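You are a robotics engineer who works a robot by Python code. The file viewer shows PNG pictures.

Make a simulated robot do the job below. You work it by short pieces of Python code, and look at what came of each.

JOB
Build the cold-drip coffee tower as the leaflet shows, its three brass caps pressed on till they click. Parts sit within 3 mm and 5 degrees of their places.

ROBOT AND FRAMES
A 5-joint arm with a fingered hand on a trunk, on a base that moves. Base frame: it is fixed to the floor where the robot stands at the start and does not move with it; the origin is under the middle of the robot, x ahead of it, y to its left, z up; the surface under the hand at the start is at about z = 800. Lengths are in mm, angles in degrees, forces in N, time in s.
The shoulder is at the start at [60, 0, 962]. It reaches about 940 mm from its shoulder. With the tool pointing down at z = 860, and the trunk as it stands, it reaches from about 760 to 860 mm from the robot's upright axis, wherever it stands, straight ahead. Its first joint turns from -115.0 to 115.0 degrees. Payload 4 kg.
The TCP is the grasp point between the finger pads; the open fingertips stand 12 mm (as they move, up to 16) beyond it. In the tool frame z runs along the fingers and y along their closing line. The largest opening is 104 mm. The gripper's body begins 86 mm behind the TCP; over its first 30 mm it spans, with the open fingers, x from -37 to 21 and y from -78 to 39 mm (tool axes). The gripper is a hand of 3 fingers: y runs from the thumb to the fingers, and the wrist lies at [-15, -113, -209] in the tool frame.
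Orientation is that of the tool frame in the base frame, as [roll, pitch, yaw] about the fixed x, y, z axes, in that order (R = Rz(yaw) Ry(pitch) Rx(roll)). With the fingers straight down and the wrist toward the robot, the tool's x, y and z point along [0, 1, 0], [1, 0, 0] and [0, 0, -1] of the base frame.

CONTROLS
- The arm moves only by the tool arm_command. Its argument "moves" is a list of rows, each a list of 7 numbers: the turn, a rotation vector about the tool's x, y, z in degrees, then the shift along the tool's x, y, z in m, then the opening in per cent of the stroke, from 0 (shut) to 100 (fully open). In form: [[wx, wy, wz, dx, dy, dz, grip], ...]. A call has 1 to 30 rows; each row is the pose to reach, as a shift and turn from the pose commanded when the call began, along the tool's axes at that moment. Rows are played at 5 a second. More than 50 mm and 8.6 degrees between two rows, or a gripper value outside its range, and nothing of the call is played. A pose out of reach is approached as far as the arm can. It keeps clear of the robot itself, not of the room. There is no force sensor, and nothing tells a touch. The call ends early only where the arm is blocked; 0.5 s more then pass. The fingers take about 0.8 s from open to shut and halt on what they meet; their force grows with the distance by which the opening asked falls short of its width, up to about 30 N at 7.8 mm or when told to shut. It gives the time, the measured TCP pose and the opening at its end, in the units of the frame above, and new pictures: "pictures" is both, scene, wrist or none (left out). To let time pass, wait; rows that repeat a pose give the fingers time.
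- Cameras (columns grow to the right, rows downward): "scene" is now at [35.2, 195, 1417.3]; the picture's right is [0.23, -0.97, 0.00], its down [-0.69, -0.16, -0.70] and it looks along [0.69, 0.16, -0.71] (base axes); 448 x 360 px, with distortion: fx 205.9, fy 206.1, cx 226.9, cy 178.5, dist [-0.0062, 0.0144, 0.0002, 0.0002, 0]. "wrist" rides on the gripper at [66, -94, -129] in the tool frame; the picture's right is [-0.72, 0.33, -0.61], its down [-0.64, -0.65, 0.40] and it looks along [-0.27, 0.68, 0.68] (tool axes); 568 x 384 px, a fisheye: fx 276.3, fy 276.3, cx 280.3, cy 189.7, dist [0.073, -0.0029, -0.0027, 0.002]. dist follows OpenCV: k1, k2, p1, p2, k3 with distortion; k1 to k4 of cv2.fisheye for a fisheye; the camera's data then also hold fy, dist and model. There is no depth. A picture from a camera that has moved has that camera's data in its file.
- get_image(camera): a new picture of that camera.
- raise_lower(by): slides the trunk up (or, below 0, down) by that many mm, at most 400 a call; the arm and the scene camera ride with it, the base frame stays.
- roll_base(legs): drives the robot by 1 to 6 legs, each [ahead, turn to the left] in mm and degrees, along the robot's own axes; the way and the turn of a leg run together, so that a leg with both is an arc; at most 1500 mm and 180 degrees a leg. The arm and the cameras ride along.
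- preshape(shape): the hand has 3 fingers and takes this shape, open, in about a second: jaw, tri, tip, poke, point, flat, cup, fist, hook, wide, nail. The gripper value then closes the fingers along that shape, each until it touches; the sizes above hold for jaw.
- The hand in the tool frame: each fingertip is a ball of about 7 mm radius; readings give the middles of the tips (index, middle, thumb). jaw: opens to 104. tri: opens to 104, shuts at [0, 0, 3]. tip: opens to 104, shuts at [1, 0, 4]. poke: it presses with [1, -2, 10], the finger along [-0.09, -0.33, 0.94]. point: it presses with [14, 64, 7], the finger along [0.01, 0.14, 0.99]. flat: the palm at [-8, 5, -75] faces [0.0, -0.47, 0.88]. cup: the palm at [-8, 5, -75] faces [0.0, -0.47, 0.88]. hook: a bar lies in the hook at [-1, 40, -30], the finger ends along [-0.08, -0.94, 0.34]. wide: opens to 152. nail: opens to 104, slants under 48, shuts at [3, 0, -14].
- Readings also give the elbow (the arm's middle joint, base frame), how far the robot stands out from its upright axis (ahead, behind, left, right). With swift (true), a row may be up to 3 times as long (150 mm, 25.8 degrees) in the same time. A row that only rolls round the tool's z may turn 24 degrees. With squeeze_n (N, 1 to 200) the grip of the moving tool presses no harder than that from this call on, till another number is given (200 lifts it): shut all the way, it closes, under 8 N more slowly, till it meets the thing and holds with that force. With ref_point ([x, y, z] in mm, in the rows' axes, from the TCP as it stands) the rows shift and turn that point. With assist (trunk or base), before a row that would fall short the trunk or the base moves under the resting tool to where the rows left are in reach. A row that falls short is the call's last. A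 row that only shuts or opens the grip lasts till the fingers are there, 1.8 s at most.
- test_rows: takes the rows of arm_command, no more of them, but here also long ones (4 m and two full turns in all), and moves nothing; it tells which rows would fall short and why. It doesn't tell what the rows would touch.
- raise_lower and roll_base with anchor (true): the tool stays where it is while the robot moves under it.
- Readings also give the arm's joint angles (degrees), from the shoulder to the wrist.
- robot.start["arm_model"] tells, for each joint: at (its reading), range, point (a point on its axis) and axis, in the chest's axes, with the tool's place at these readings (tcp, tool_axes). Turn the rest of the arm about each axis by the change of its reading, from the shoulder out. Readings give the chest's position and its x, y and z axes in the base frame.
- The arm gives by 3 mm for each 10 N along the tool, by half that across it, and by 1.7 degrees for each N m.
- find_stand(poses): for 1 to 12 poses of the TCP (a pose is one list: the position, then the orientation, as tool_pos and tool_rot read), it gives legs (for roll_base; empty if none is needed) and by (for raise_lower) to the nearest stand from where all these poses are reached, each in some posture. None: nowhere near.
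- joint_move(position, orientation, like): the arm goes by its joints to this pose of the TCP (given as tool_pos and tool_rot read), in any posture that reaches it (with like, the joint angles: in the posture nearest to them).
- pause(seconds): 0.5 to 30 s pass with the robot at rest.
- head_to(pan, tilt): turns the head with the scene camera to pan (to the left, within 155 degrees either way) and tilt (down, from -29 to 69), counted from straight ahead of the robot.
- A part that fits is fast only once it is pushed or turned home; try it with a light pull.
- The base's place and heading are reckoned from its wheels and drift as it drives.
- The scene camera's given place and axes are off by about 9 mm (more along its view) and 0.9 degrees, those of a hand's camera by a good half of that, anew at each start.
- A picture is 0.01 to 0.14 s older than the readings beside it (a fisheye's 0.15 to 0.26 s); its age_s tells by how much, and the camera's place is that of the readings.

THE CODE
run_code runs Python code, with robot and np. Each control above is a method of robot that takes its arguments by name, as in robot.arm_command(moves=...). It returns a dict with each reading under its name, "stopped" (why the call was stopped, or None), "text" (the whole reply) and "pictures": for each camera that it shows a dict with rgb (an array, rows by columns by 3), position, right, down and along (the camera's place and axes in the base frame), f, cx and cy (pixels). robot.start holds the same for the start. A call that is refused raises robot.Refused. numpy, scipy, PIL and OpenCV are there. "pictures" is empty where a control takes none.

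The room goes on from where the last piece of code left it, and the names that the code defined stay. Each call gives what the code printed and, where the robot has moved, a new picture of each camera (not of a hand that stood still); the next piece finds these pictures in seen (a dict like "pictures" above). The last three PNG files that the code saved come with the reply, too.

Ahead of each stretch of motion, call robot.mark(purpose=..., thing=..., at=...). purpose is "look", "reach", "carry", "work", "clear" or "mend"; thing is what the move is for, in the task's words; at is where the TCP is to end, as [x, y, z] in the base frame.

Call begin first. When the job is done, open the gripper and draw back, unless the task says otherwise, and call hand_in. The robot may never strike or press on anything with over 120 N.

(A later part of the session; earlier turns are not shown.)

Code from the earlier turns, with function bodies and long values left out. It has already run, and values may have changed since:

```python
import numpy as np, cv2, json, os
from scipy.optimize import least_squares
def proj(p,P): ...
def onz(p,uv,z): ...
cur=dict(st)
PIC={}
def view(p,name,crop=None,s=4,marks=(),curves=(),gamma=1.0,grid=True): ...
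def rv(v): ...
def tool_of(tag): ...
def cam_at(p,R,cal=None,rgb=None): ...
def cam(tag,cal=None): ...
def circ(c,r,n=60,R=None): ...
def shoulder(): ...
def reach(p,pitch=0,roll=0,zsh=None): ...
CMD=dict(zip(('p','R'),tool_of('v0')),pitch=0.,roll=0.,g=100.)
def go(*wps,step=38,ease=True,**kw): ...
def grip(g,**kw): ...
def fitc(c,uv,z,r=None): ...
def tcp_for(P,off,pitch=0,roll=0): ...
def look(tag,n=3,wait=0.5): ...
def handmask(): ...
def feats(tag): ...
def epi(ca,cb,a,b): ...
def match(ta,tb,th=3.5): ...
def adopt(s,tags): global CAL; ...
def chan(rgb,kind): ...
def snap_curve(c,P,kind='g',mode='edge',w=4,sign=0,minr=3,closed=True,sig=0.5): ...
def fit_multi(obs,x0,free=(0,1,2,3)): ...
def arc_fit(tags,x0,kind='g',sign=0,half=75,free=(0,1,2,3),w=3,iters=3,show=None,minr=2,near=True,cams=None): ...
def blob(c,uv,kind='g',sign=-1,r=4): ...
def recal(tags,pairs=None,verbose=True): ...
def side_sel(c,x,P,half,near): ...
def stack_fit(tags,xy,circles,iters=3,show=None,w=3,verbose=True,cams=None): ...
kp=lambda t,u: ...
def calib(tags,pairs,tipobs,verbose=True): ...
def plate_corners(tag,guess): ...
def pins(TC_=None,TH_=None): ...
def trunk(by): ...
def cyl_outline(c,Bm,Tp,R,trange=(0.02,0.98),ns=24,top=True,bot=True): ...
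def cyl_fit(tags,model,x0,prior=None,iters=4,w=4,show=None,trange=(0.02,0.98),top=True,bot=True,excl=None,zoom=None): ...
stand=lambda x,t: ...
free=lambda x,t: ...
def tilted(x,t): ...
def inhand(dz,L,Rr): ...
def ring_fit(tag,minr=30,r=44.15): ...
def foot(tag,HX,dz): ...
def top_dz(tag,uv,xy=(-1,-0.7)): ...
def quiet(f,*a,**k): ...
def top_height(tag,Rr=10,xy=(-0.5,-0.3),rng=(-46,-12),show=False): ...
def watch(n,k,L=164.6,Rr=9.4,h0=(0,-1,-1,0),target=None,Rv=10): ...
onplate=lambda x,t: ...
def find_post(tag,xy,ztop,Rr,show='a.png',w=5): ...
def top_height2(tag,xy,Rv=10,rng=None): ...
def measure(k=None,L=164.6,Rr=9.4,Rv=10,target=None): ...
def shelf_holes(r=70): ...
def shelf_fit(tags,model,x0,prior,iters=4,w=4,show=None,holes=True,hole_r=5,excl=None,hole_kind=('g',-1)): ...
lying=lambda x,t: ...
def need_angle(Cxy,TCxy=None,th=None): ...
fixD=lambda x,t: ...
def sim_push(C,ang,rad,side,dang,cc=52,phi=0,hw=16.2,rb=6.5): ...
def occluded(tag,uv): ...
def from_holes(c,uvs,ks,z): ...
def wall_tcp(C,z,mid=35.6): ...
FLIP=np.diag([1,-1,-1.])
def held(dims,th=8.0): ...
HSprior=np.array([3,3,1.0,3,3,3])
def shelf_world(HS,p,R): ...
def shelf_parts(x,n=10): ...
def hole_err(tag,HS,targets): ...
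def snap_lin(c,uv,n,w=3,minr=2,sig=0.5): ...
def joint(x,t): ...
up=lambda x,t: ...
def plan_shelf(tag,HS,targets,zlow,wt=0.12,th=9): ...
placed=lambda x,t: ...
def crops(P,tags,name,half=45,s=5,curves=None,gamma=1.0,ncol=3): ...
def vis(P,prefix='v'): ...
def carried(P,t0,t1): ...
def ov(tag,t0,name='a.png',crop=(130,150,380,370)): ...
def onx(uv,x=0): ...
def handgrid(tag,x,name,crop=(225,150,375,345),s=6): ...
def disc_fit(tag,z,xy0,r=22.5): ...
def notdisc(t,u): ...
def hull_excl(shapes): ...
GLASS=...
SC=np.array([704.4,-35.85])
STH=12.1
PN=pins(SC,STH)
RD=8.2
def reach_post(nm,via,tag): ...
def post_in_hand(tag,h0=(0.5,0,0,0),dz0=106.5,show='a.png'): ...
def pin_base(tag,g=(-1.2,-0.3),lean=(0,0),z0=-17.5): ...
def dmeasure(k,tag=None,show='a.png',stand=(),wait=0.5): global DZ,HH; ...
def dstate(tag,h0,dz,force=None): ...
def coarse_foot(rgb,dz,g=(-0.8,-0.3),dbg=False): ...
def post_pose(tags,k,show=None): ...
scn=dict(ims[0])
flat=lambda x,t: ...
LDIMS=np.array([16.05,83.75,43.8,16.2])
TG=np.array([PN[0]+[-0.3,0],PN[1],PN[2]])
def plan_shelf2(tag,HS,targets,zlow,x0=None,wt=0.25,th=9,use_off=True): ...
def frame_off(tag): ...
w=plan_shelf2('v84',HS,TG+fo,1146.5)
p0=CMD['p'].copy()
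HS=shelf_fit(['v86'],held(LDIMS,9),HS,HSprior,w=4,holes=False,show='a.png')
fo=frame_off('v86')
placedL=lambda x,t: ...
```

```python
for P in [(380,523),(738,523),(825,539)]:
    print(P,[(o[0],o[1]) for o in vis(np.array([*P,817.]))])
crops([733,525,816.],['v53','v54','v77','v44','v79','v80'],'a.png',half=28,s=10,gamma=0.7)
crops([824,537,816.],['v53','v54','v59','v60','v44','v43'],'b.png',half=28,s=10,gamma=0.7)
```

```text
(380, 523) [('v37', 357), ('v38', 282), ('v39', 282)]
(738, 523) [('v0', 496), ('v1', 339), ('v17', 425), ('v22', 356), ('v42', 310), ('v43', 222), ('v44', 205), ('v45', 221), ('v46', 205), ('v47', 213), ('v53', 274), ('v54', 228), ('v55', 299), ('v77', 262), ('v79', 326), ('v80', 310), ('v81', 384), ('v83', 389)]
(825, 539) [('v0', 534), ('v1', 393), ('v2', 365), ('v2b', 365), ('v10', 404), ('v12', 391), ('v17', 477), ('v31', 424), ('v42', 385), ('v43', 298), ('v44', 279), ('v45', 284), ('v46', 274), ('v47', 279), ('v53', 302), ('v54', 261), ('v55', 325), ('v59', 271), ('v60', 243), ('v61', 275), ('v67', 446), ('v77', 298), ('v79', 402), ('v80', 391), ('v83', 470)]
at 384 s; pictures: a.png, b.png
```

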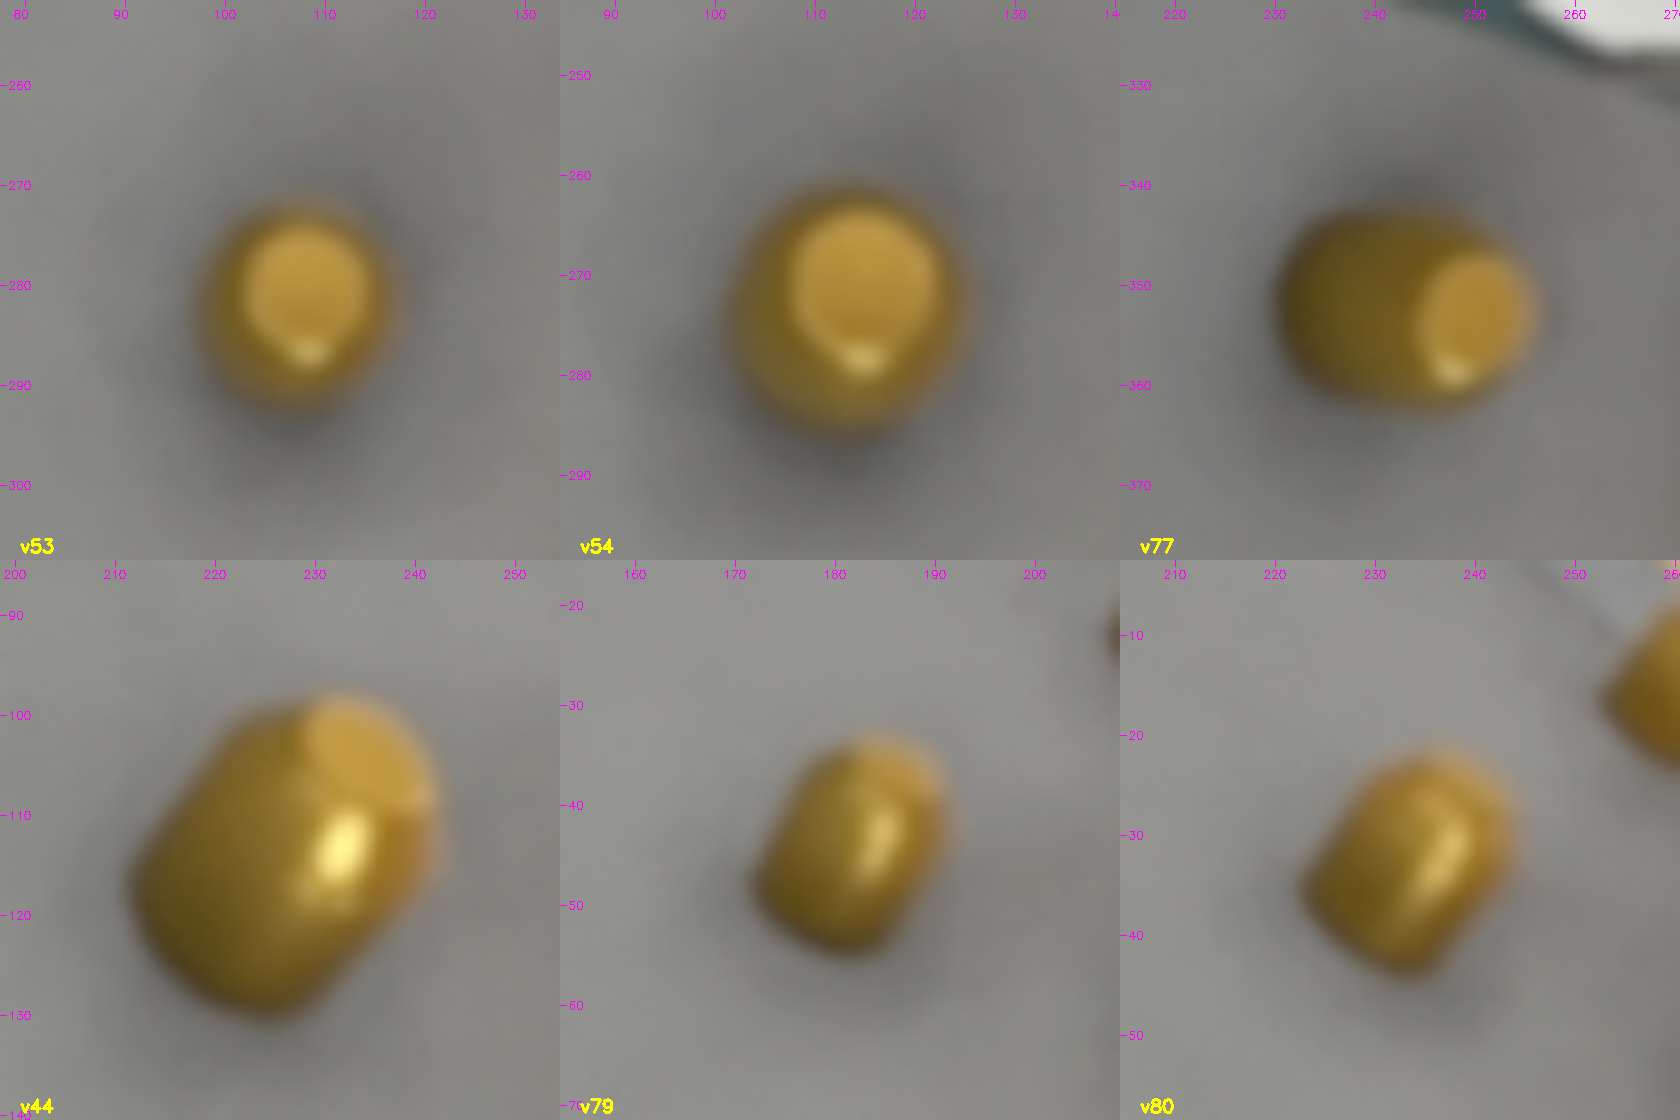

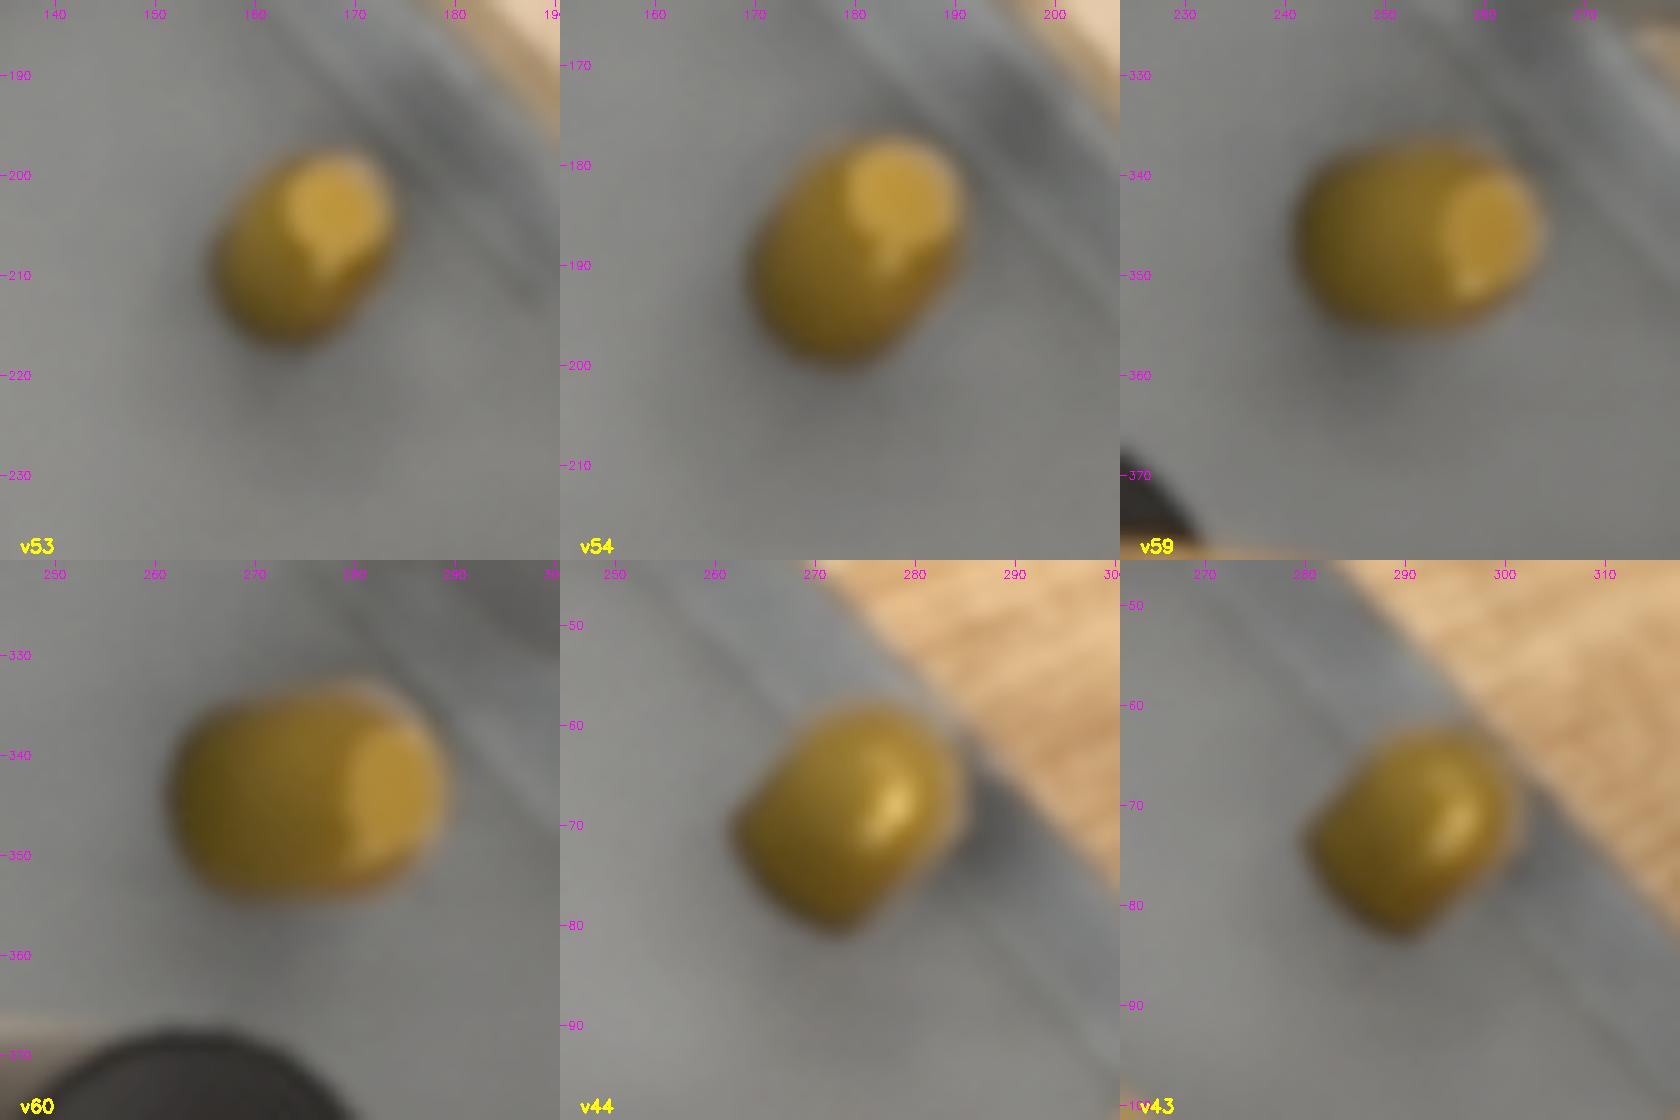

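```python
from scipy.ndimage import label as cc_label
ANG=np.linspace(0,2*np.pi,32,endpoint=False); DIRS=np.c_[np.cos(ANG),np.sin(ANG)]
def brass_contour(c,uv,half=26,thr=0.5):
    F=c['rgb'].astype(float); x0,y0=int(max(0,uv[0]-half)),int(max(0,uv[1]-half)); F=F[y0:y0+2*half,x0:x0+2*half]
    F=cv2.resize(F,None,fx=6,fy=6,interpolation=cv2.INTER_CUBIC); s=(F[...,0]-F[...,2])/(F[...,0]+F[...,2]+10)
    m=(s>0.25); lab,_=cc_label(m); k=lab[int((uv[1]-y0)*6),int((uv[0]-x0)*6)]
    if k==0: return None
    cs,_=cv2.findContours((lab==k).astype(np.uint8),cv2.RETR_EXTERNAL,cv2.CHAIN_APPROX_NONE); P=max(cs,key=len)[:,0].astype(float)
    return (P+0.5)/6-0.5+[x0,y0]
def cap_pts(C,sh,R=None):
    R=np.eye(3) if R is None else R
    return np.vstack([circ(C+R[:,2]*z,r,24,R) for z,r in [(0,sh[0]),(sh[1],sh[0]),(sh[2],sh[3])]])
def cap_fit(groups,sh0=(8.3,14,19.5,5.3),free=True):
    obs=[]
    for i,(xy,tags) in enumerate(groups):
        for t in tags:
            c=cam(t); P=brass_contour(c,proj(c,np.array([[*xy,818]]))[0])
            if P is not None: obs.append((i,t,c,(P@DIRS.T).max(0)))
    n=len(groups)
    def f(x):
        sh=x[2*n:2*n+4] if free else sh0; r=[]
        for j,(i,t,c,s) in enumerate(obs):
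            o=x[2*n+4+3*j:2*n+7+3*j]
            r+=list(((proj(c,cap_pts(np.r_[x[2*i:2*i+2],808.6]+o,sh))@DIRS.T).max(0)-s)/0.5)+list(o/0.15)
        return np.r_[r,(x[2*n:2*n+4]-sh0)/3]
    s=least_squares(f,np.r_[np.ravel([g[0] for g in groups]),sh0,np.zeros(3*len(obs))],loss='soft_l1')
    print(s.x[:2*n+4].round(2),'rms',np.sqrt(np.mean(s.fun**2)).round(2),[o[1] for o in obs]); return s.x[:2*n].reshape(-1,2),s.x[2*n:2*n+4]
CP,CSH=cap_fit([((733,525),['v53','v54','v77','v44','v43','v45','v79']),((824,537),['v53','v54','v59','v60','v44','v43'])])
crops([380,523,816.],['v37','v38','v39'],'a.png',half=28,s=10,gamma=0.7)
print(onz(scn,[[204.8,223.8],[206.8,164.3],[204.8,152]],818))
```

```text
[731.9  523.8  828.22 539.08   8.25  14.18  18.85   5.76] rms 7.22 ['v53', 'v54', 'v77', 'v44', 'v43', 'v45', 'v79', 'v53', 'v54', 'v59', 'v60', 'v44', 'v43']
[[375.3  544.3  818.  ]
 [718.86 549.09 818.  ]
 [811.69 563.94 818.  ]]
at 384 s; pictures: a.png
```

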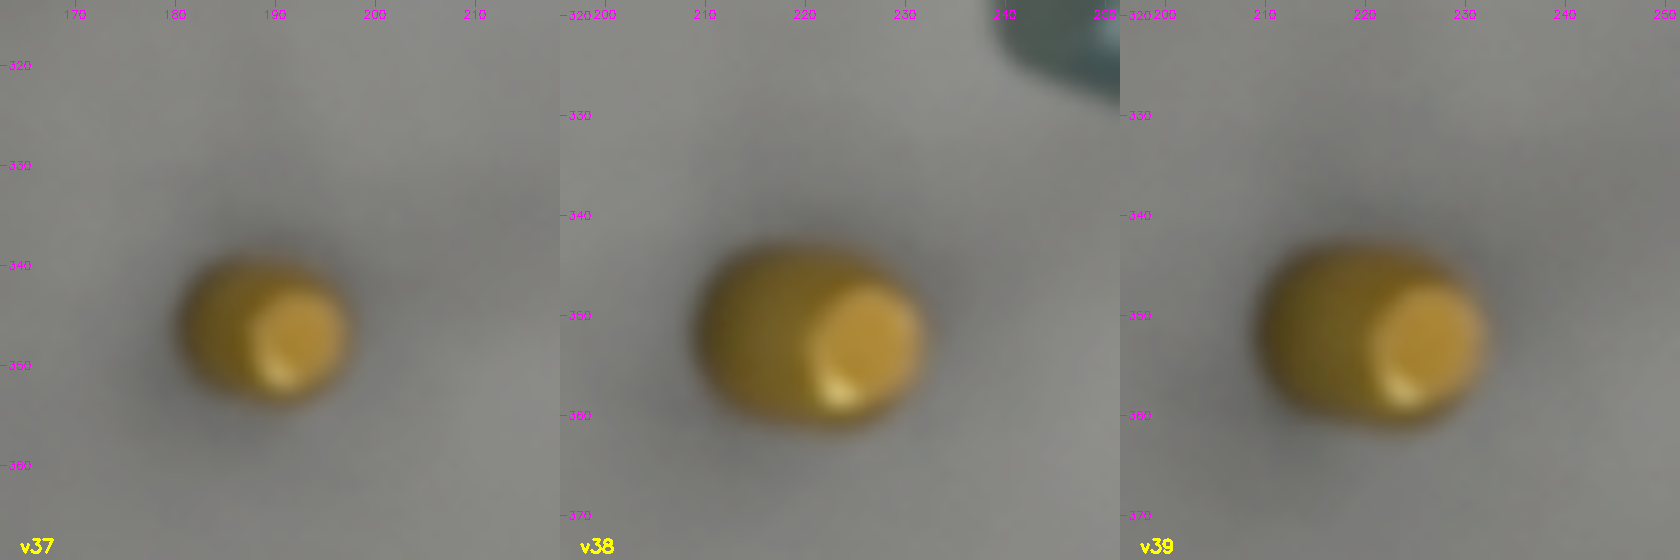

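```python
CP,CSH=cap_fit([((731.9,523.8),['v53','v54','v77','v44','v43','v45','v79']),((828,539),['v53','v54','v59','v60','v55']),((380,523),['v37','v38','v39'])])
crops([*CP[0],817.],['v53','v54','v77','v44','v79','v45'],'a.png',half=24,s=12,gamma=0.7,curves=[cap_pts(np.r_[CP[0],808.6],CSH)])
for q in CP:
    for pt_ in (0,2,4): 
        pg=tcp_for([*q,816],[0,0,3.7],pt_); print(q,pt_,reach(pg,pt_).round(),np.linalg.norm(q-shoulder()).round())
```

```text
[731.94 523.84 828.51 539.02 374.59 520.67   8.23  13.67  18.41   6.1 ] rms 0.65 ['v53', 'v54', 'v77', 'v44', 'v43', 'v45', 'v79', 'v53', 'v54', 'v59', 'v60', 'v55', 'v37', 'v38', 'v39']
[731.94 523.84] 0 606.0 697.0
[731.94 523.84] 2 600.0 697.0
[731.94 523.84] 4 594.0 697.0
[828.51 539.02] 0 700.0 794.0
[828.51 539.02] 2 694.0 794.0
[828.51 539.02] 4 688.0 794.0
[374.59 520.67] 0 299.0 364.0
[374.59 520.67] 2 295.0 364.0
[374.59 520.67] 4 292.0 364.0
at 384 s; pictures: a.png
```

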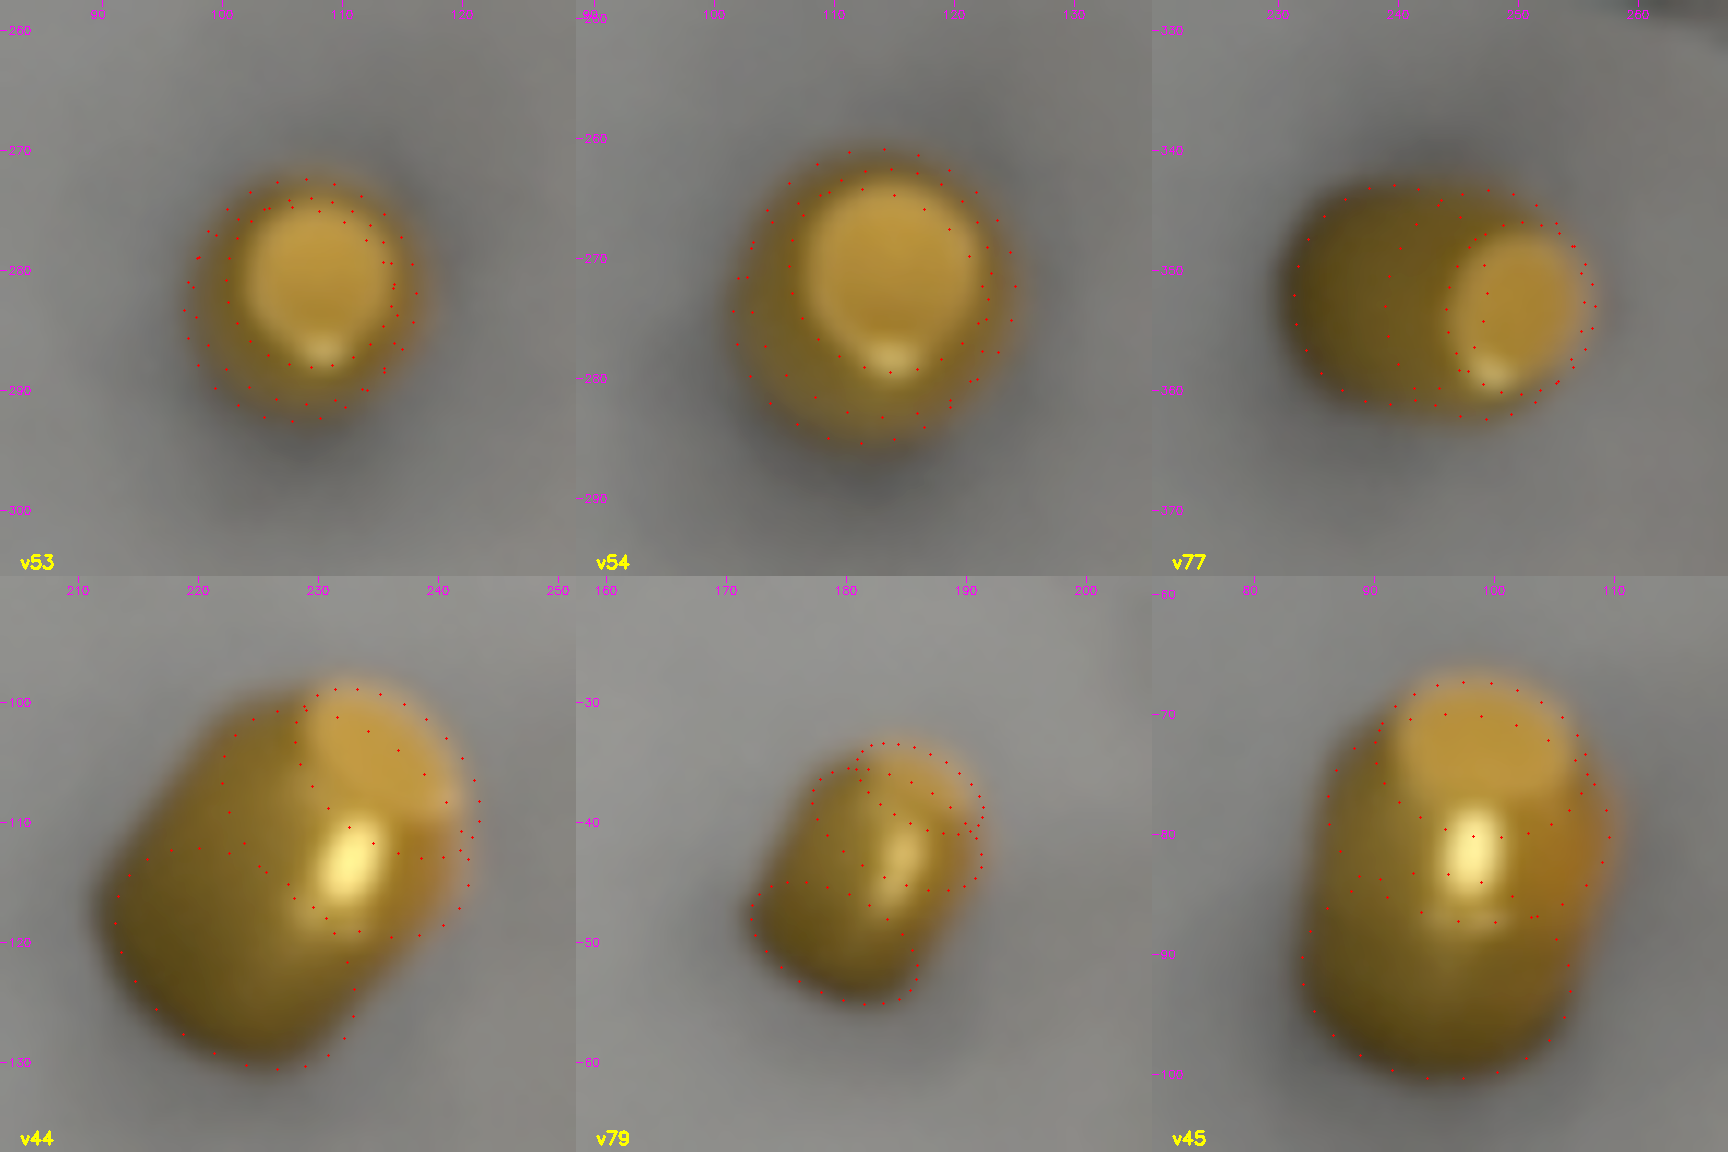

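```python
CSH=np.array([8.2,13.7,18.6,5.7]); COFF=np.array([-1.2,0.5,3.6]); GH=9.5
pg=tcp_for([*CP[0],808.6+GH],COFF)
robot.mark(purpose='clear',thing='light shelf',at=(CMD['p']+[0,0,45]).tolist())
p0=CMD['p'].copy()
go(dict(p=p0+[-4,4,45],g=24,roll=0),sync=0.15,squeeze_n=200)
c=look('v87')
x=shelf_fit(['v87'],placedL,[*SC,1133,STH,0,0],np.array([3,3,5,2,3,3]),holes=False,w=4,show='b.png'); print(shelf_fit.sd)
robot.mark(purpose='reach',thing='brass cap',at=pg.tolist())
go(dict(p=[725,60,1200],pitch=0),dict(p=[715,380,1060],g=32),dict(p=pg+[-3,-15,110],g=32),dict(p=pg+[0,0,30],g=32),sync=0.15)
c=look('v88')
cp,_=cap_fit([(CP[0],['v88'])],CSH,free=False)
view(c,'a.png',(190,200,330,330),7,gamma=0.7,curves=[proj(c,cap_pts(np.r_[CP[0],808.6],CSH))])
```

```text
at [ 729.2  -45.8 1191.8] err [ 0.69  0.3  -0.44] rot err [ 0.14  0.05 -0.14] gap 22.8 stop None t 384.9 chest z 1192.0
shelf [ 704.13  -36.21 1133.35   12.02    0.18    0.14] rms 0.57 n 132 holes 0
[0.09 0.1  0.26 0.07 0.27 0.33]
at [731.3 523.5 852.6] err [ 0.15 -1.37  0.9 ] rot err [ 0.   -0.   -0.06] gap 29.8 stop None t 390.1 chest z 1192.0
[732.82 523.36   8.2   13.7   18.6    5.7 ] rms 0.59 ['v88']
at 391 s; pictures: scene, wrist, b.png, a.png
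```

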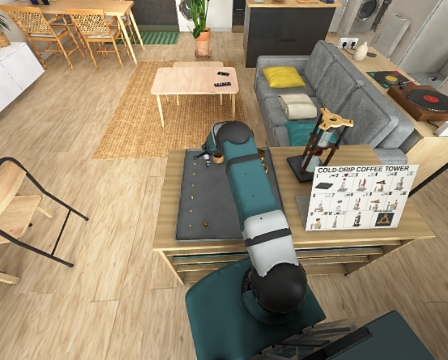

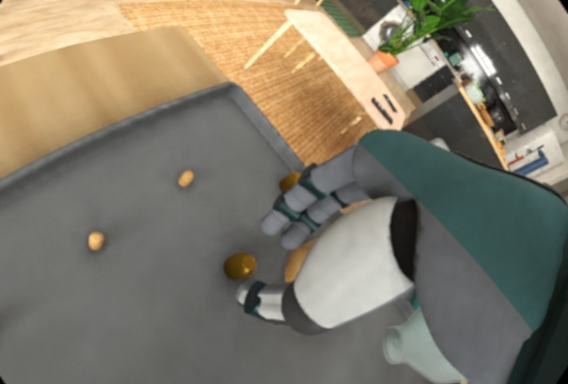

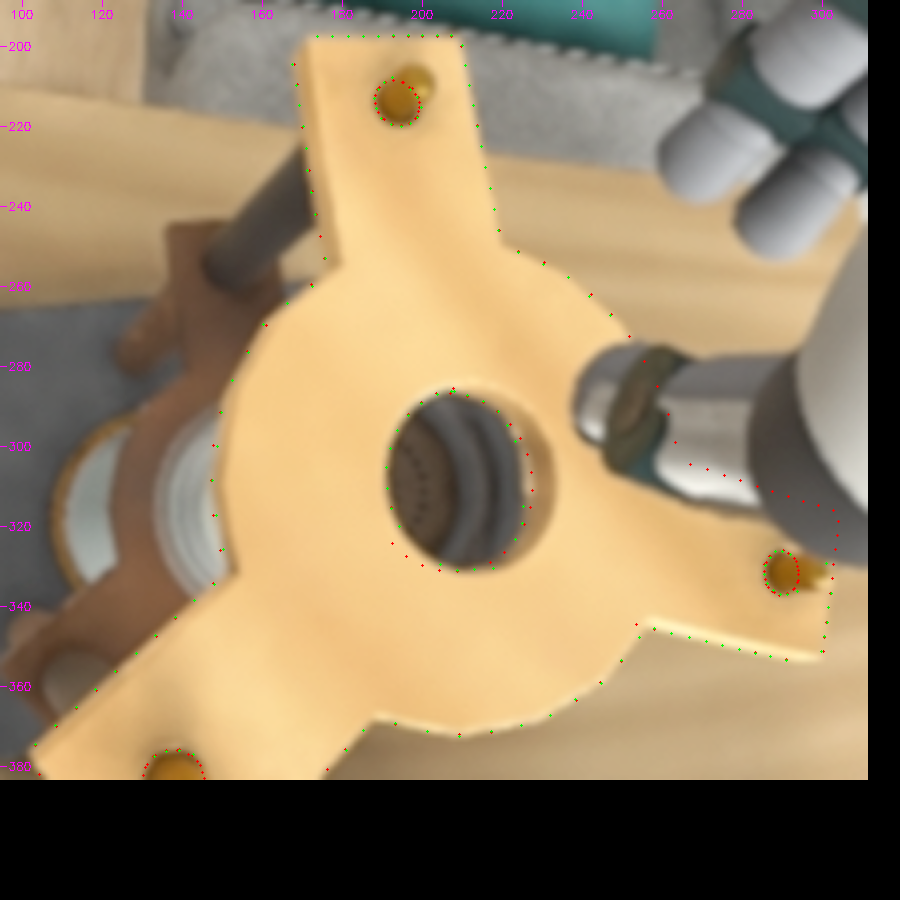

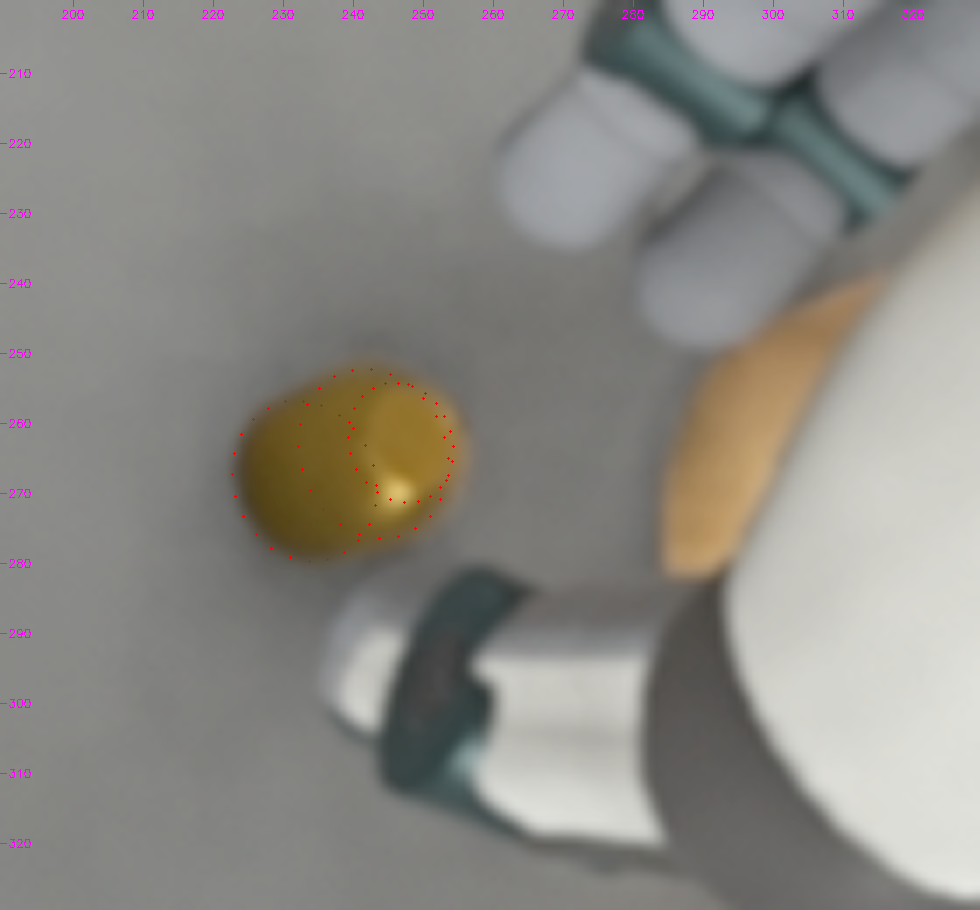

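```python
LSC=np.array([704.1,-36.15]); LSZ=1133.2; LTH=12.05
CSH=np.array([8.2,13.9,19.2,5.5])
def pick_cap(xy,tag0,tag1,pitch=0):
    pg=tcp_for([*xy,808.6+GH],COFF,pitch); e=tool_of(tag0)[0]-CMD['p']; print('offset',e)
    go(dict(p=pg-0.5*e,g=26),step=14,sync=0)
    c=look(tag1); p,R=tool_of(tag1); cp,_=cap_fit([(xy,[tag1])],CSH,free=False); o=(np.r_[cp[0],808.6+GH]-p)@R; print('cap in tool',o,cur['fingertips'])
    view(c,'a.png',(215,200,325,310),8,gamma=0.7,curves=[proj(c,cap_pts(np.r_[cp[0],808.6],CSH))]); return o
o=pick_cap(np.array([732.6,523.5]),'v88','v89')
```

```text
offset [-0.28 -2.31  0.4 ]
at [731.4 524.8 822.2] err [-0.56 -0.89  0.7 ] rot err [ 0.   -0.   -0.11] gap 25.8 stop None t 391.9 chest z 1192.0
[732.09 524.18   8.2   13.9   19.2    5.5 ] rms 1.31 ['v89']
cap in tool [-0.49  1.24  4.03] [[5.6, 21.3, 4.2], [-10.3, 20.9, 3.6], [-0.2, -22.1, 3.4]]
at 392 s; pictures: scene, wrist, a.png
```

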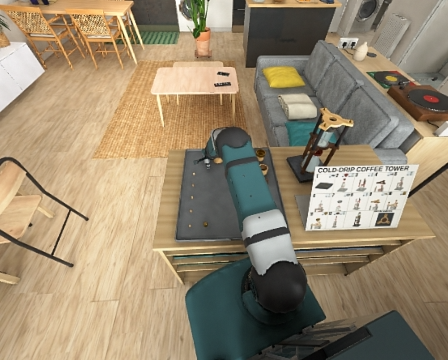

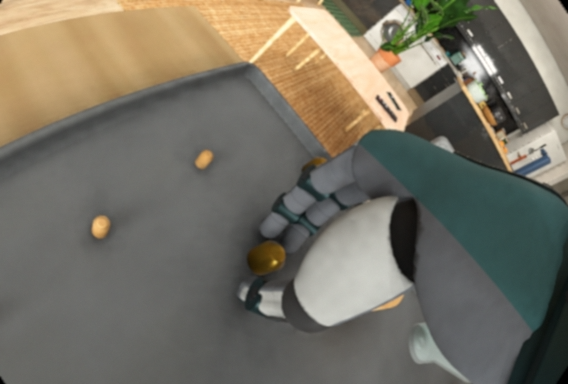

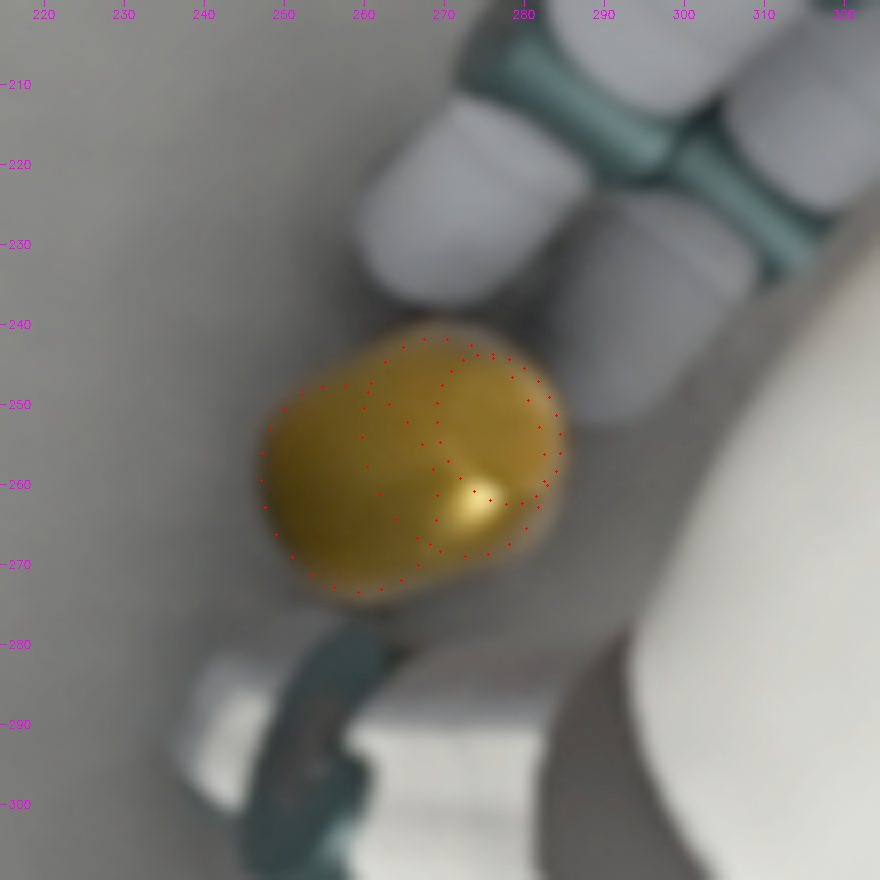

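```python
CSH=np.array([8.6,14.2,19.2,5.5])
r=grip(9,squeeze_n=14)
robot.mark(purpose='carry',thing='brass cap',at=[*PN[2],1147])
p0=CMD['p'].copy()
go(p0+[0,0,45],step=18,sync=0.15)
c=look('v90'); print(cur['fingertips'])
def cap_view(tag,o,name='a.png',dzb=None):
    ct=cam_at(np.zeros(3),np.eye(3),rgb=PIC[tag]['wrist']['rgb'])
    return view(ct,name,(225,210,315,300),9,gamma=0.7,curves=[proj(ct,cap_pts(np.r_[o[:2],o[2]+GH],CSH,FLIP))])
cap_view('v90',o); print(FLIP)
```

```text
gap 12.6 tips [[5.2, 12.1, 4.2], [-11.3, 12.1, 2.5], [0.2, -11.6, 2.0]] pos [731.2, 524.8, 822.1] [180.0, 0.0, 104.5] None
at [731.6 525.4 866.5] err [-0.36 -0.29  0.  ] rot err [ 0.   -0.   -0.11] gap 12.1 stop None t 395.0 chest z 1192.0
[[6.6, 12.4, 4.0], [-11.3, 12.1, 2.5], [-0.4, -12.6, 3.7]]
[[ 1.  0.  0.]
 [ 0. -1.  0.]
 [ 0.  0. -1.]]
at 395 s; pictures: scene, wrist, a.png
```

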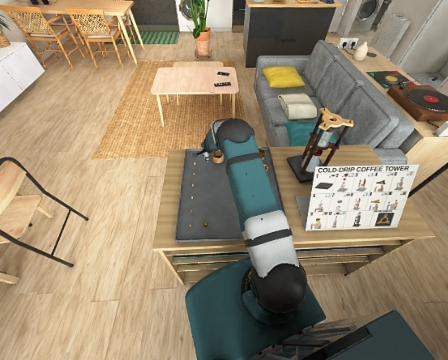

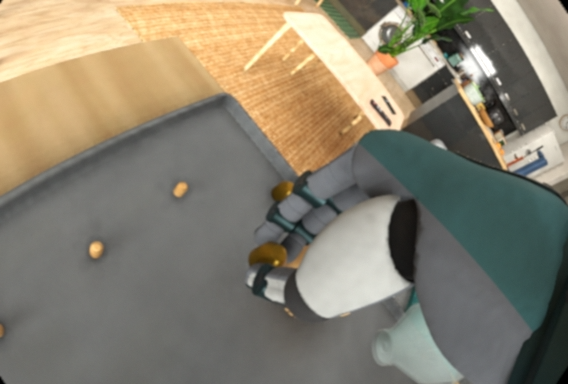

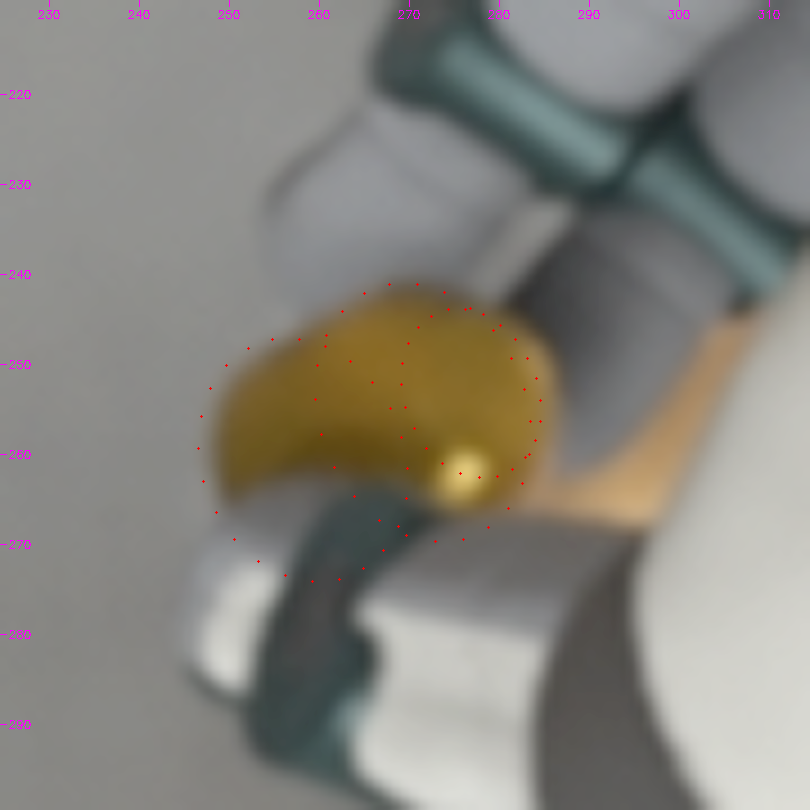

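```python
CB=np.array([-1.4,1.1,13.4]); LP=pins(LSC,LTH); print(LP)
def cmeasure(k,tag=None,show='a.png',extra=()):
    if tag is None: tag=f'w{len(PIC)}'; look(tag,n=2)
    c=cam(tag); p,R=tool_of(tag); b=p+R@CB
    sh=[cap_pts(b,CSH,R@FLIP)]+[cap_pts(np.r_[LP[j],LSZ],CSH) for j in range(3)]+list(extra)
    x=quiet(shelf_fit,[tag],placedL,[*LSC,LSZ,LTH,0,0],np.array([2,2,0.3,0.15,0.05,0.05]),holes=False,excl=hull_excl(sh),w=3)
    pin=pins(x[:2],x[3])[k]
    print(tag,'cap bottom',b.round(2),'above shelf',(b[2]-x[2]).round(2),'shelf',x[:4].round(2),shelf_fit.sd[:3].round(2),'need',(pin-b[:2]).round(2),'tips',cur['fingertips'])
    if show: view(c,show,(205,205,315,315),8,gamma=0.7,curves=[proj(c,cap_pts(b,CSH,R@FLIP)),proj(c,np.vstack([circ([*pin,x[2]],4,16),circ([*pin,x[2]+11.5],3,16)])),proj(c,circ([*pin,x[2]],CSH[0],24))])
    return pin-b[:2],b[2]-x[2]
pt=tcp_for([*LP[2],1150],CB)
go([722,400,1040],[700,130,1195],[688,-50,1195],pt+[0,5,14],pt,sync=0.15)
need,hh=cmeasure(2)
```

```text
[array([772.56, -21.54]), array([657.22,  15.83]), array([ 682.53, -102.74])]
at [ 682.  -100.7 1162.9] err [-0.47  0.26 -0.5 ] rot err [-0.22  0.04  0.4 ] gap 10.4 stop None t 400.7 chest z 1192.0
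w158 cap bottom [ 681.99 -102.4  1149.76] above shelf 17.14 shelf [ 703.88  -36.32 1132.62   12.17] [0.05 0.05 0.12] need [ 0.46 -0.56] tips [[6.6, 10.7, 3.8], [-10.8, 12.6, 3.4], [-0.4, -12.6, 3.7]]
at 401 s; pictures: scene, wrist, a.png
```

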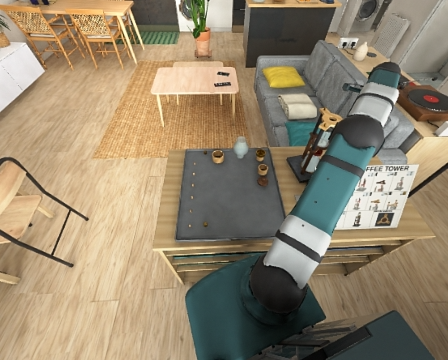

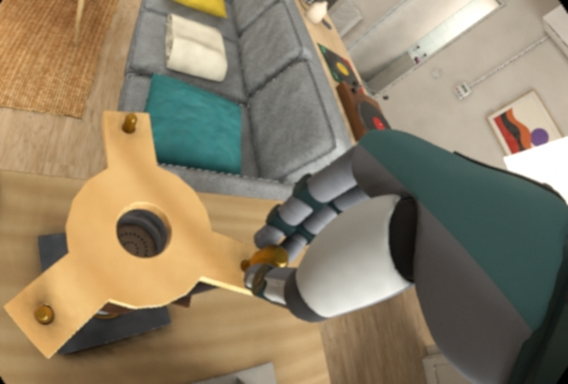

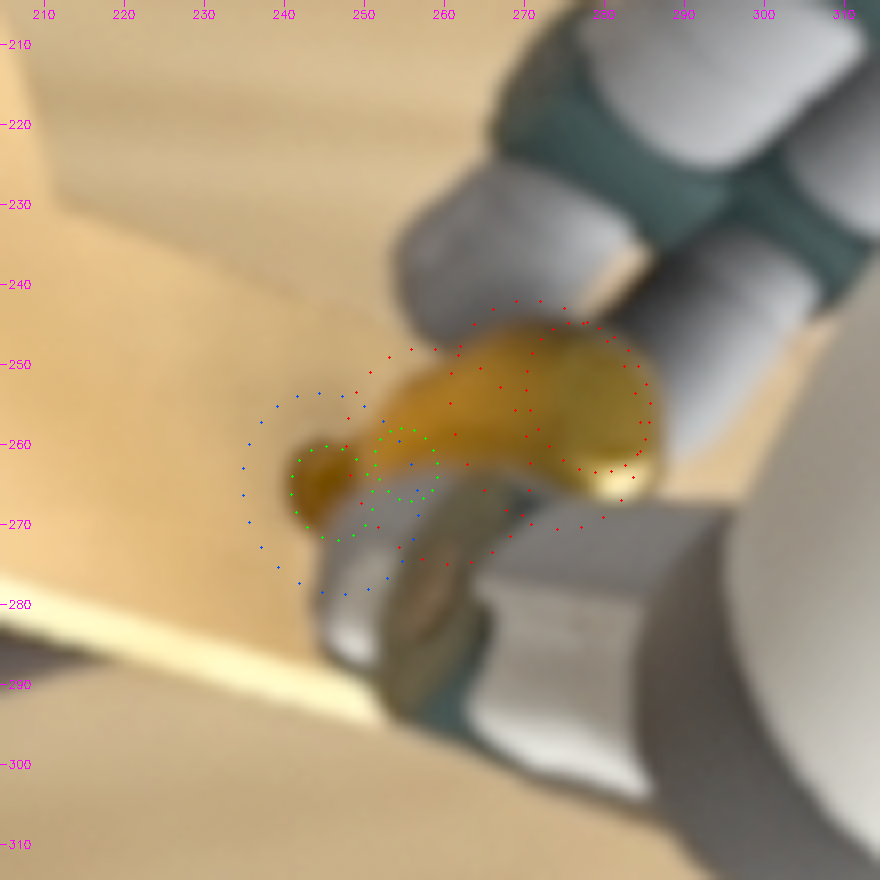

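```python
ct=cam_at(np.zeros(3),np.eye(3))
P0=np.array([-1.4,1.1,5.]); J=np.array([(proj(ct,(P0+d)[None])[0]-proj(ct,P0[None])[0]) for d in np.eye(3)]).T; print(J)
d=np.linalg.solve(J[:,:2],[1.8,2.5]); print(d)
CB=CB+np.r_[d,0]
need,hh=cmeasure(2,'w158',show='b.png')
p0=CMD['p'].copy()
go(p0+[need[0],need[1],-3.5],step=2,ease=False,sync=0)
need,hh=cmeasure(2)
```

```text
[[-1.24  0.59 -0.95]
 [-0.93 -1.34  0.37]]
[-1.76 -0.65]
w158 cap bottom [ 680.44 -103.45 1149.76] above shelf 17.15 shelf [ 703.88  -36.32 1132.62   12.17] [0.05 0.05 0.12] need [2.01 0.49] tips [[6.6, 10.7, 3.8], [-10.8, 12.6, 3.4], [-0.4, -12.6, 3.7]]
at [ 684.9 -101.3 1159.1] err [ 0.49 -0.87 -0.73] rot err [-0.08  0.06  0.28] gap 10.6 stop None t 402.3 chest z 1192.0
w159 cap bottom [ 682.84 -104.02 1145.93] above shelf 13.35 shelf [ 703.83  -36.54 1132.59   12.16] [0.05 0.05 0.12] need [-0.46  0.85] tips [[5.8, 9.4, 4.3], [-10.3, 11.5, 3.1], [-0.1, -12.2, 3.0]]
at 403 s; pictures: scene, wrist, b.png, a.png
```

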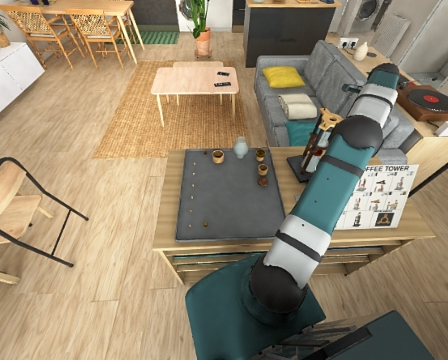

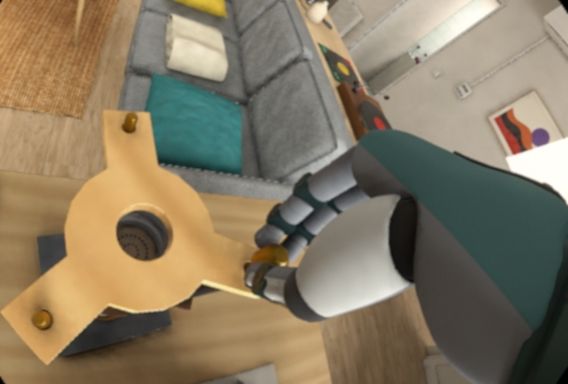

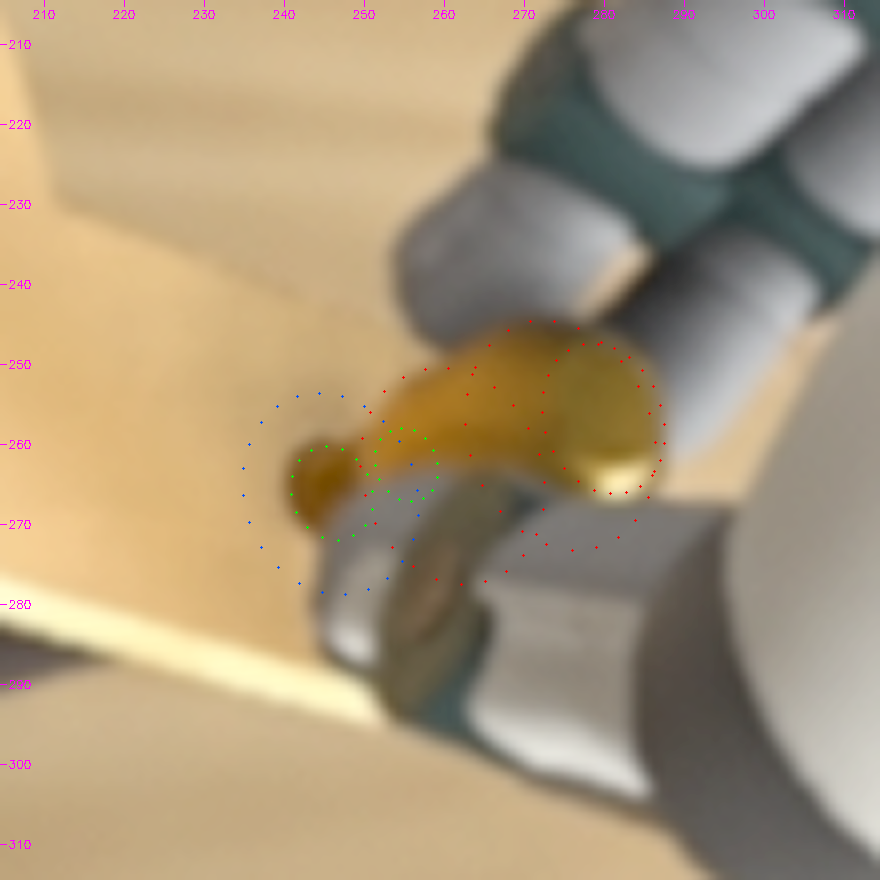

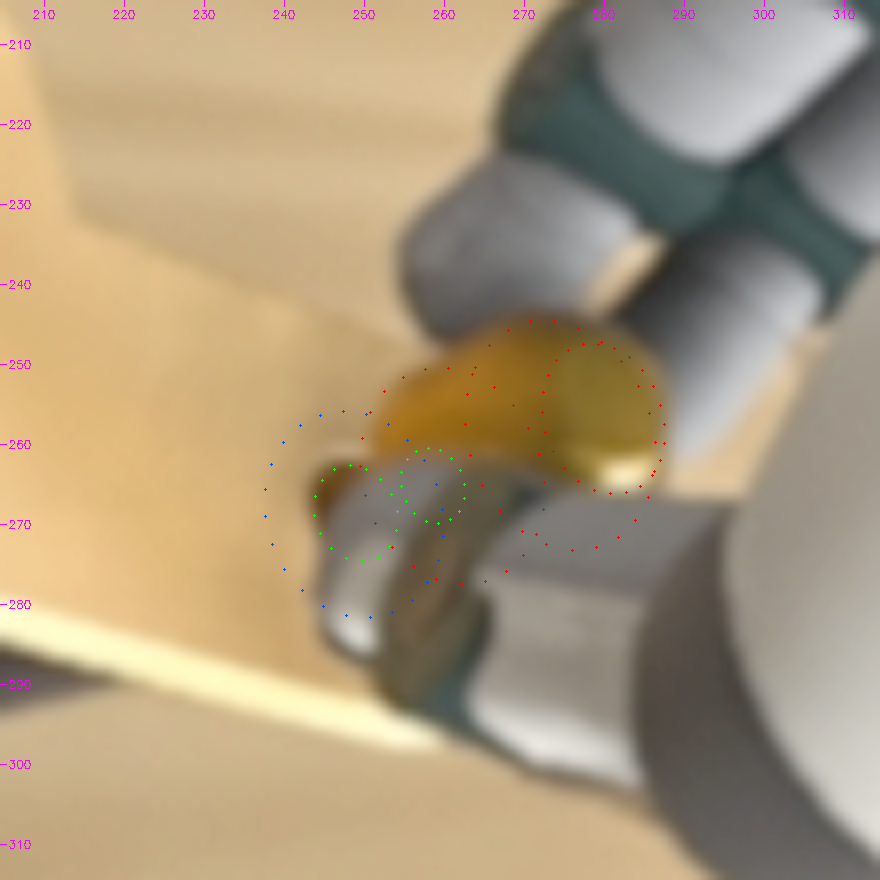

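```python
CB=CB+[-0.2,0.6,0]
p0=CMD['p'].copy()
go(p0+[-0.6,1.0,-1],p0+[-0.6,1.0,-7.5],step=1.8,ease=False,sync=0)
need,hh=cmeasure(2)
```

```text
at [ 683.5 -100.2 1152.6] err [-0.31 -0.77  0.28] rot err [-0.08  0.06  0.25] gap 10.8 stop None t 404.3 chest z 1192.0
w160 cap bottom [ 682.53 -103.57 1139.48] above shelf 6.07 shelf [ 704.03  -36.55 1133.41   12.31] [0.05 0.05 0.12] need [0.23 0.33] tips [[6.0, 11.5, 4.0], [-11.4, 13.1, 2.4], [0.1, -12.4, 3.2]]
at 405 s; pictures: scene, wrist, a.png
```

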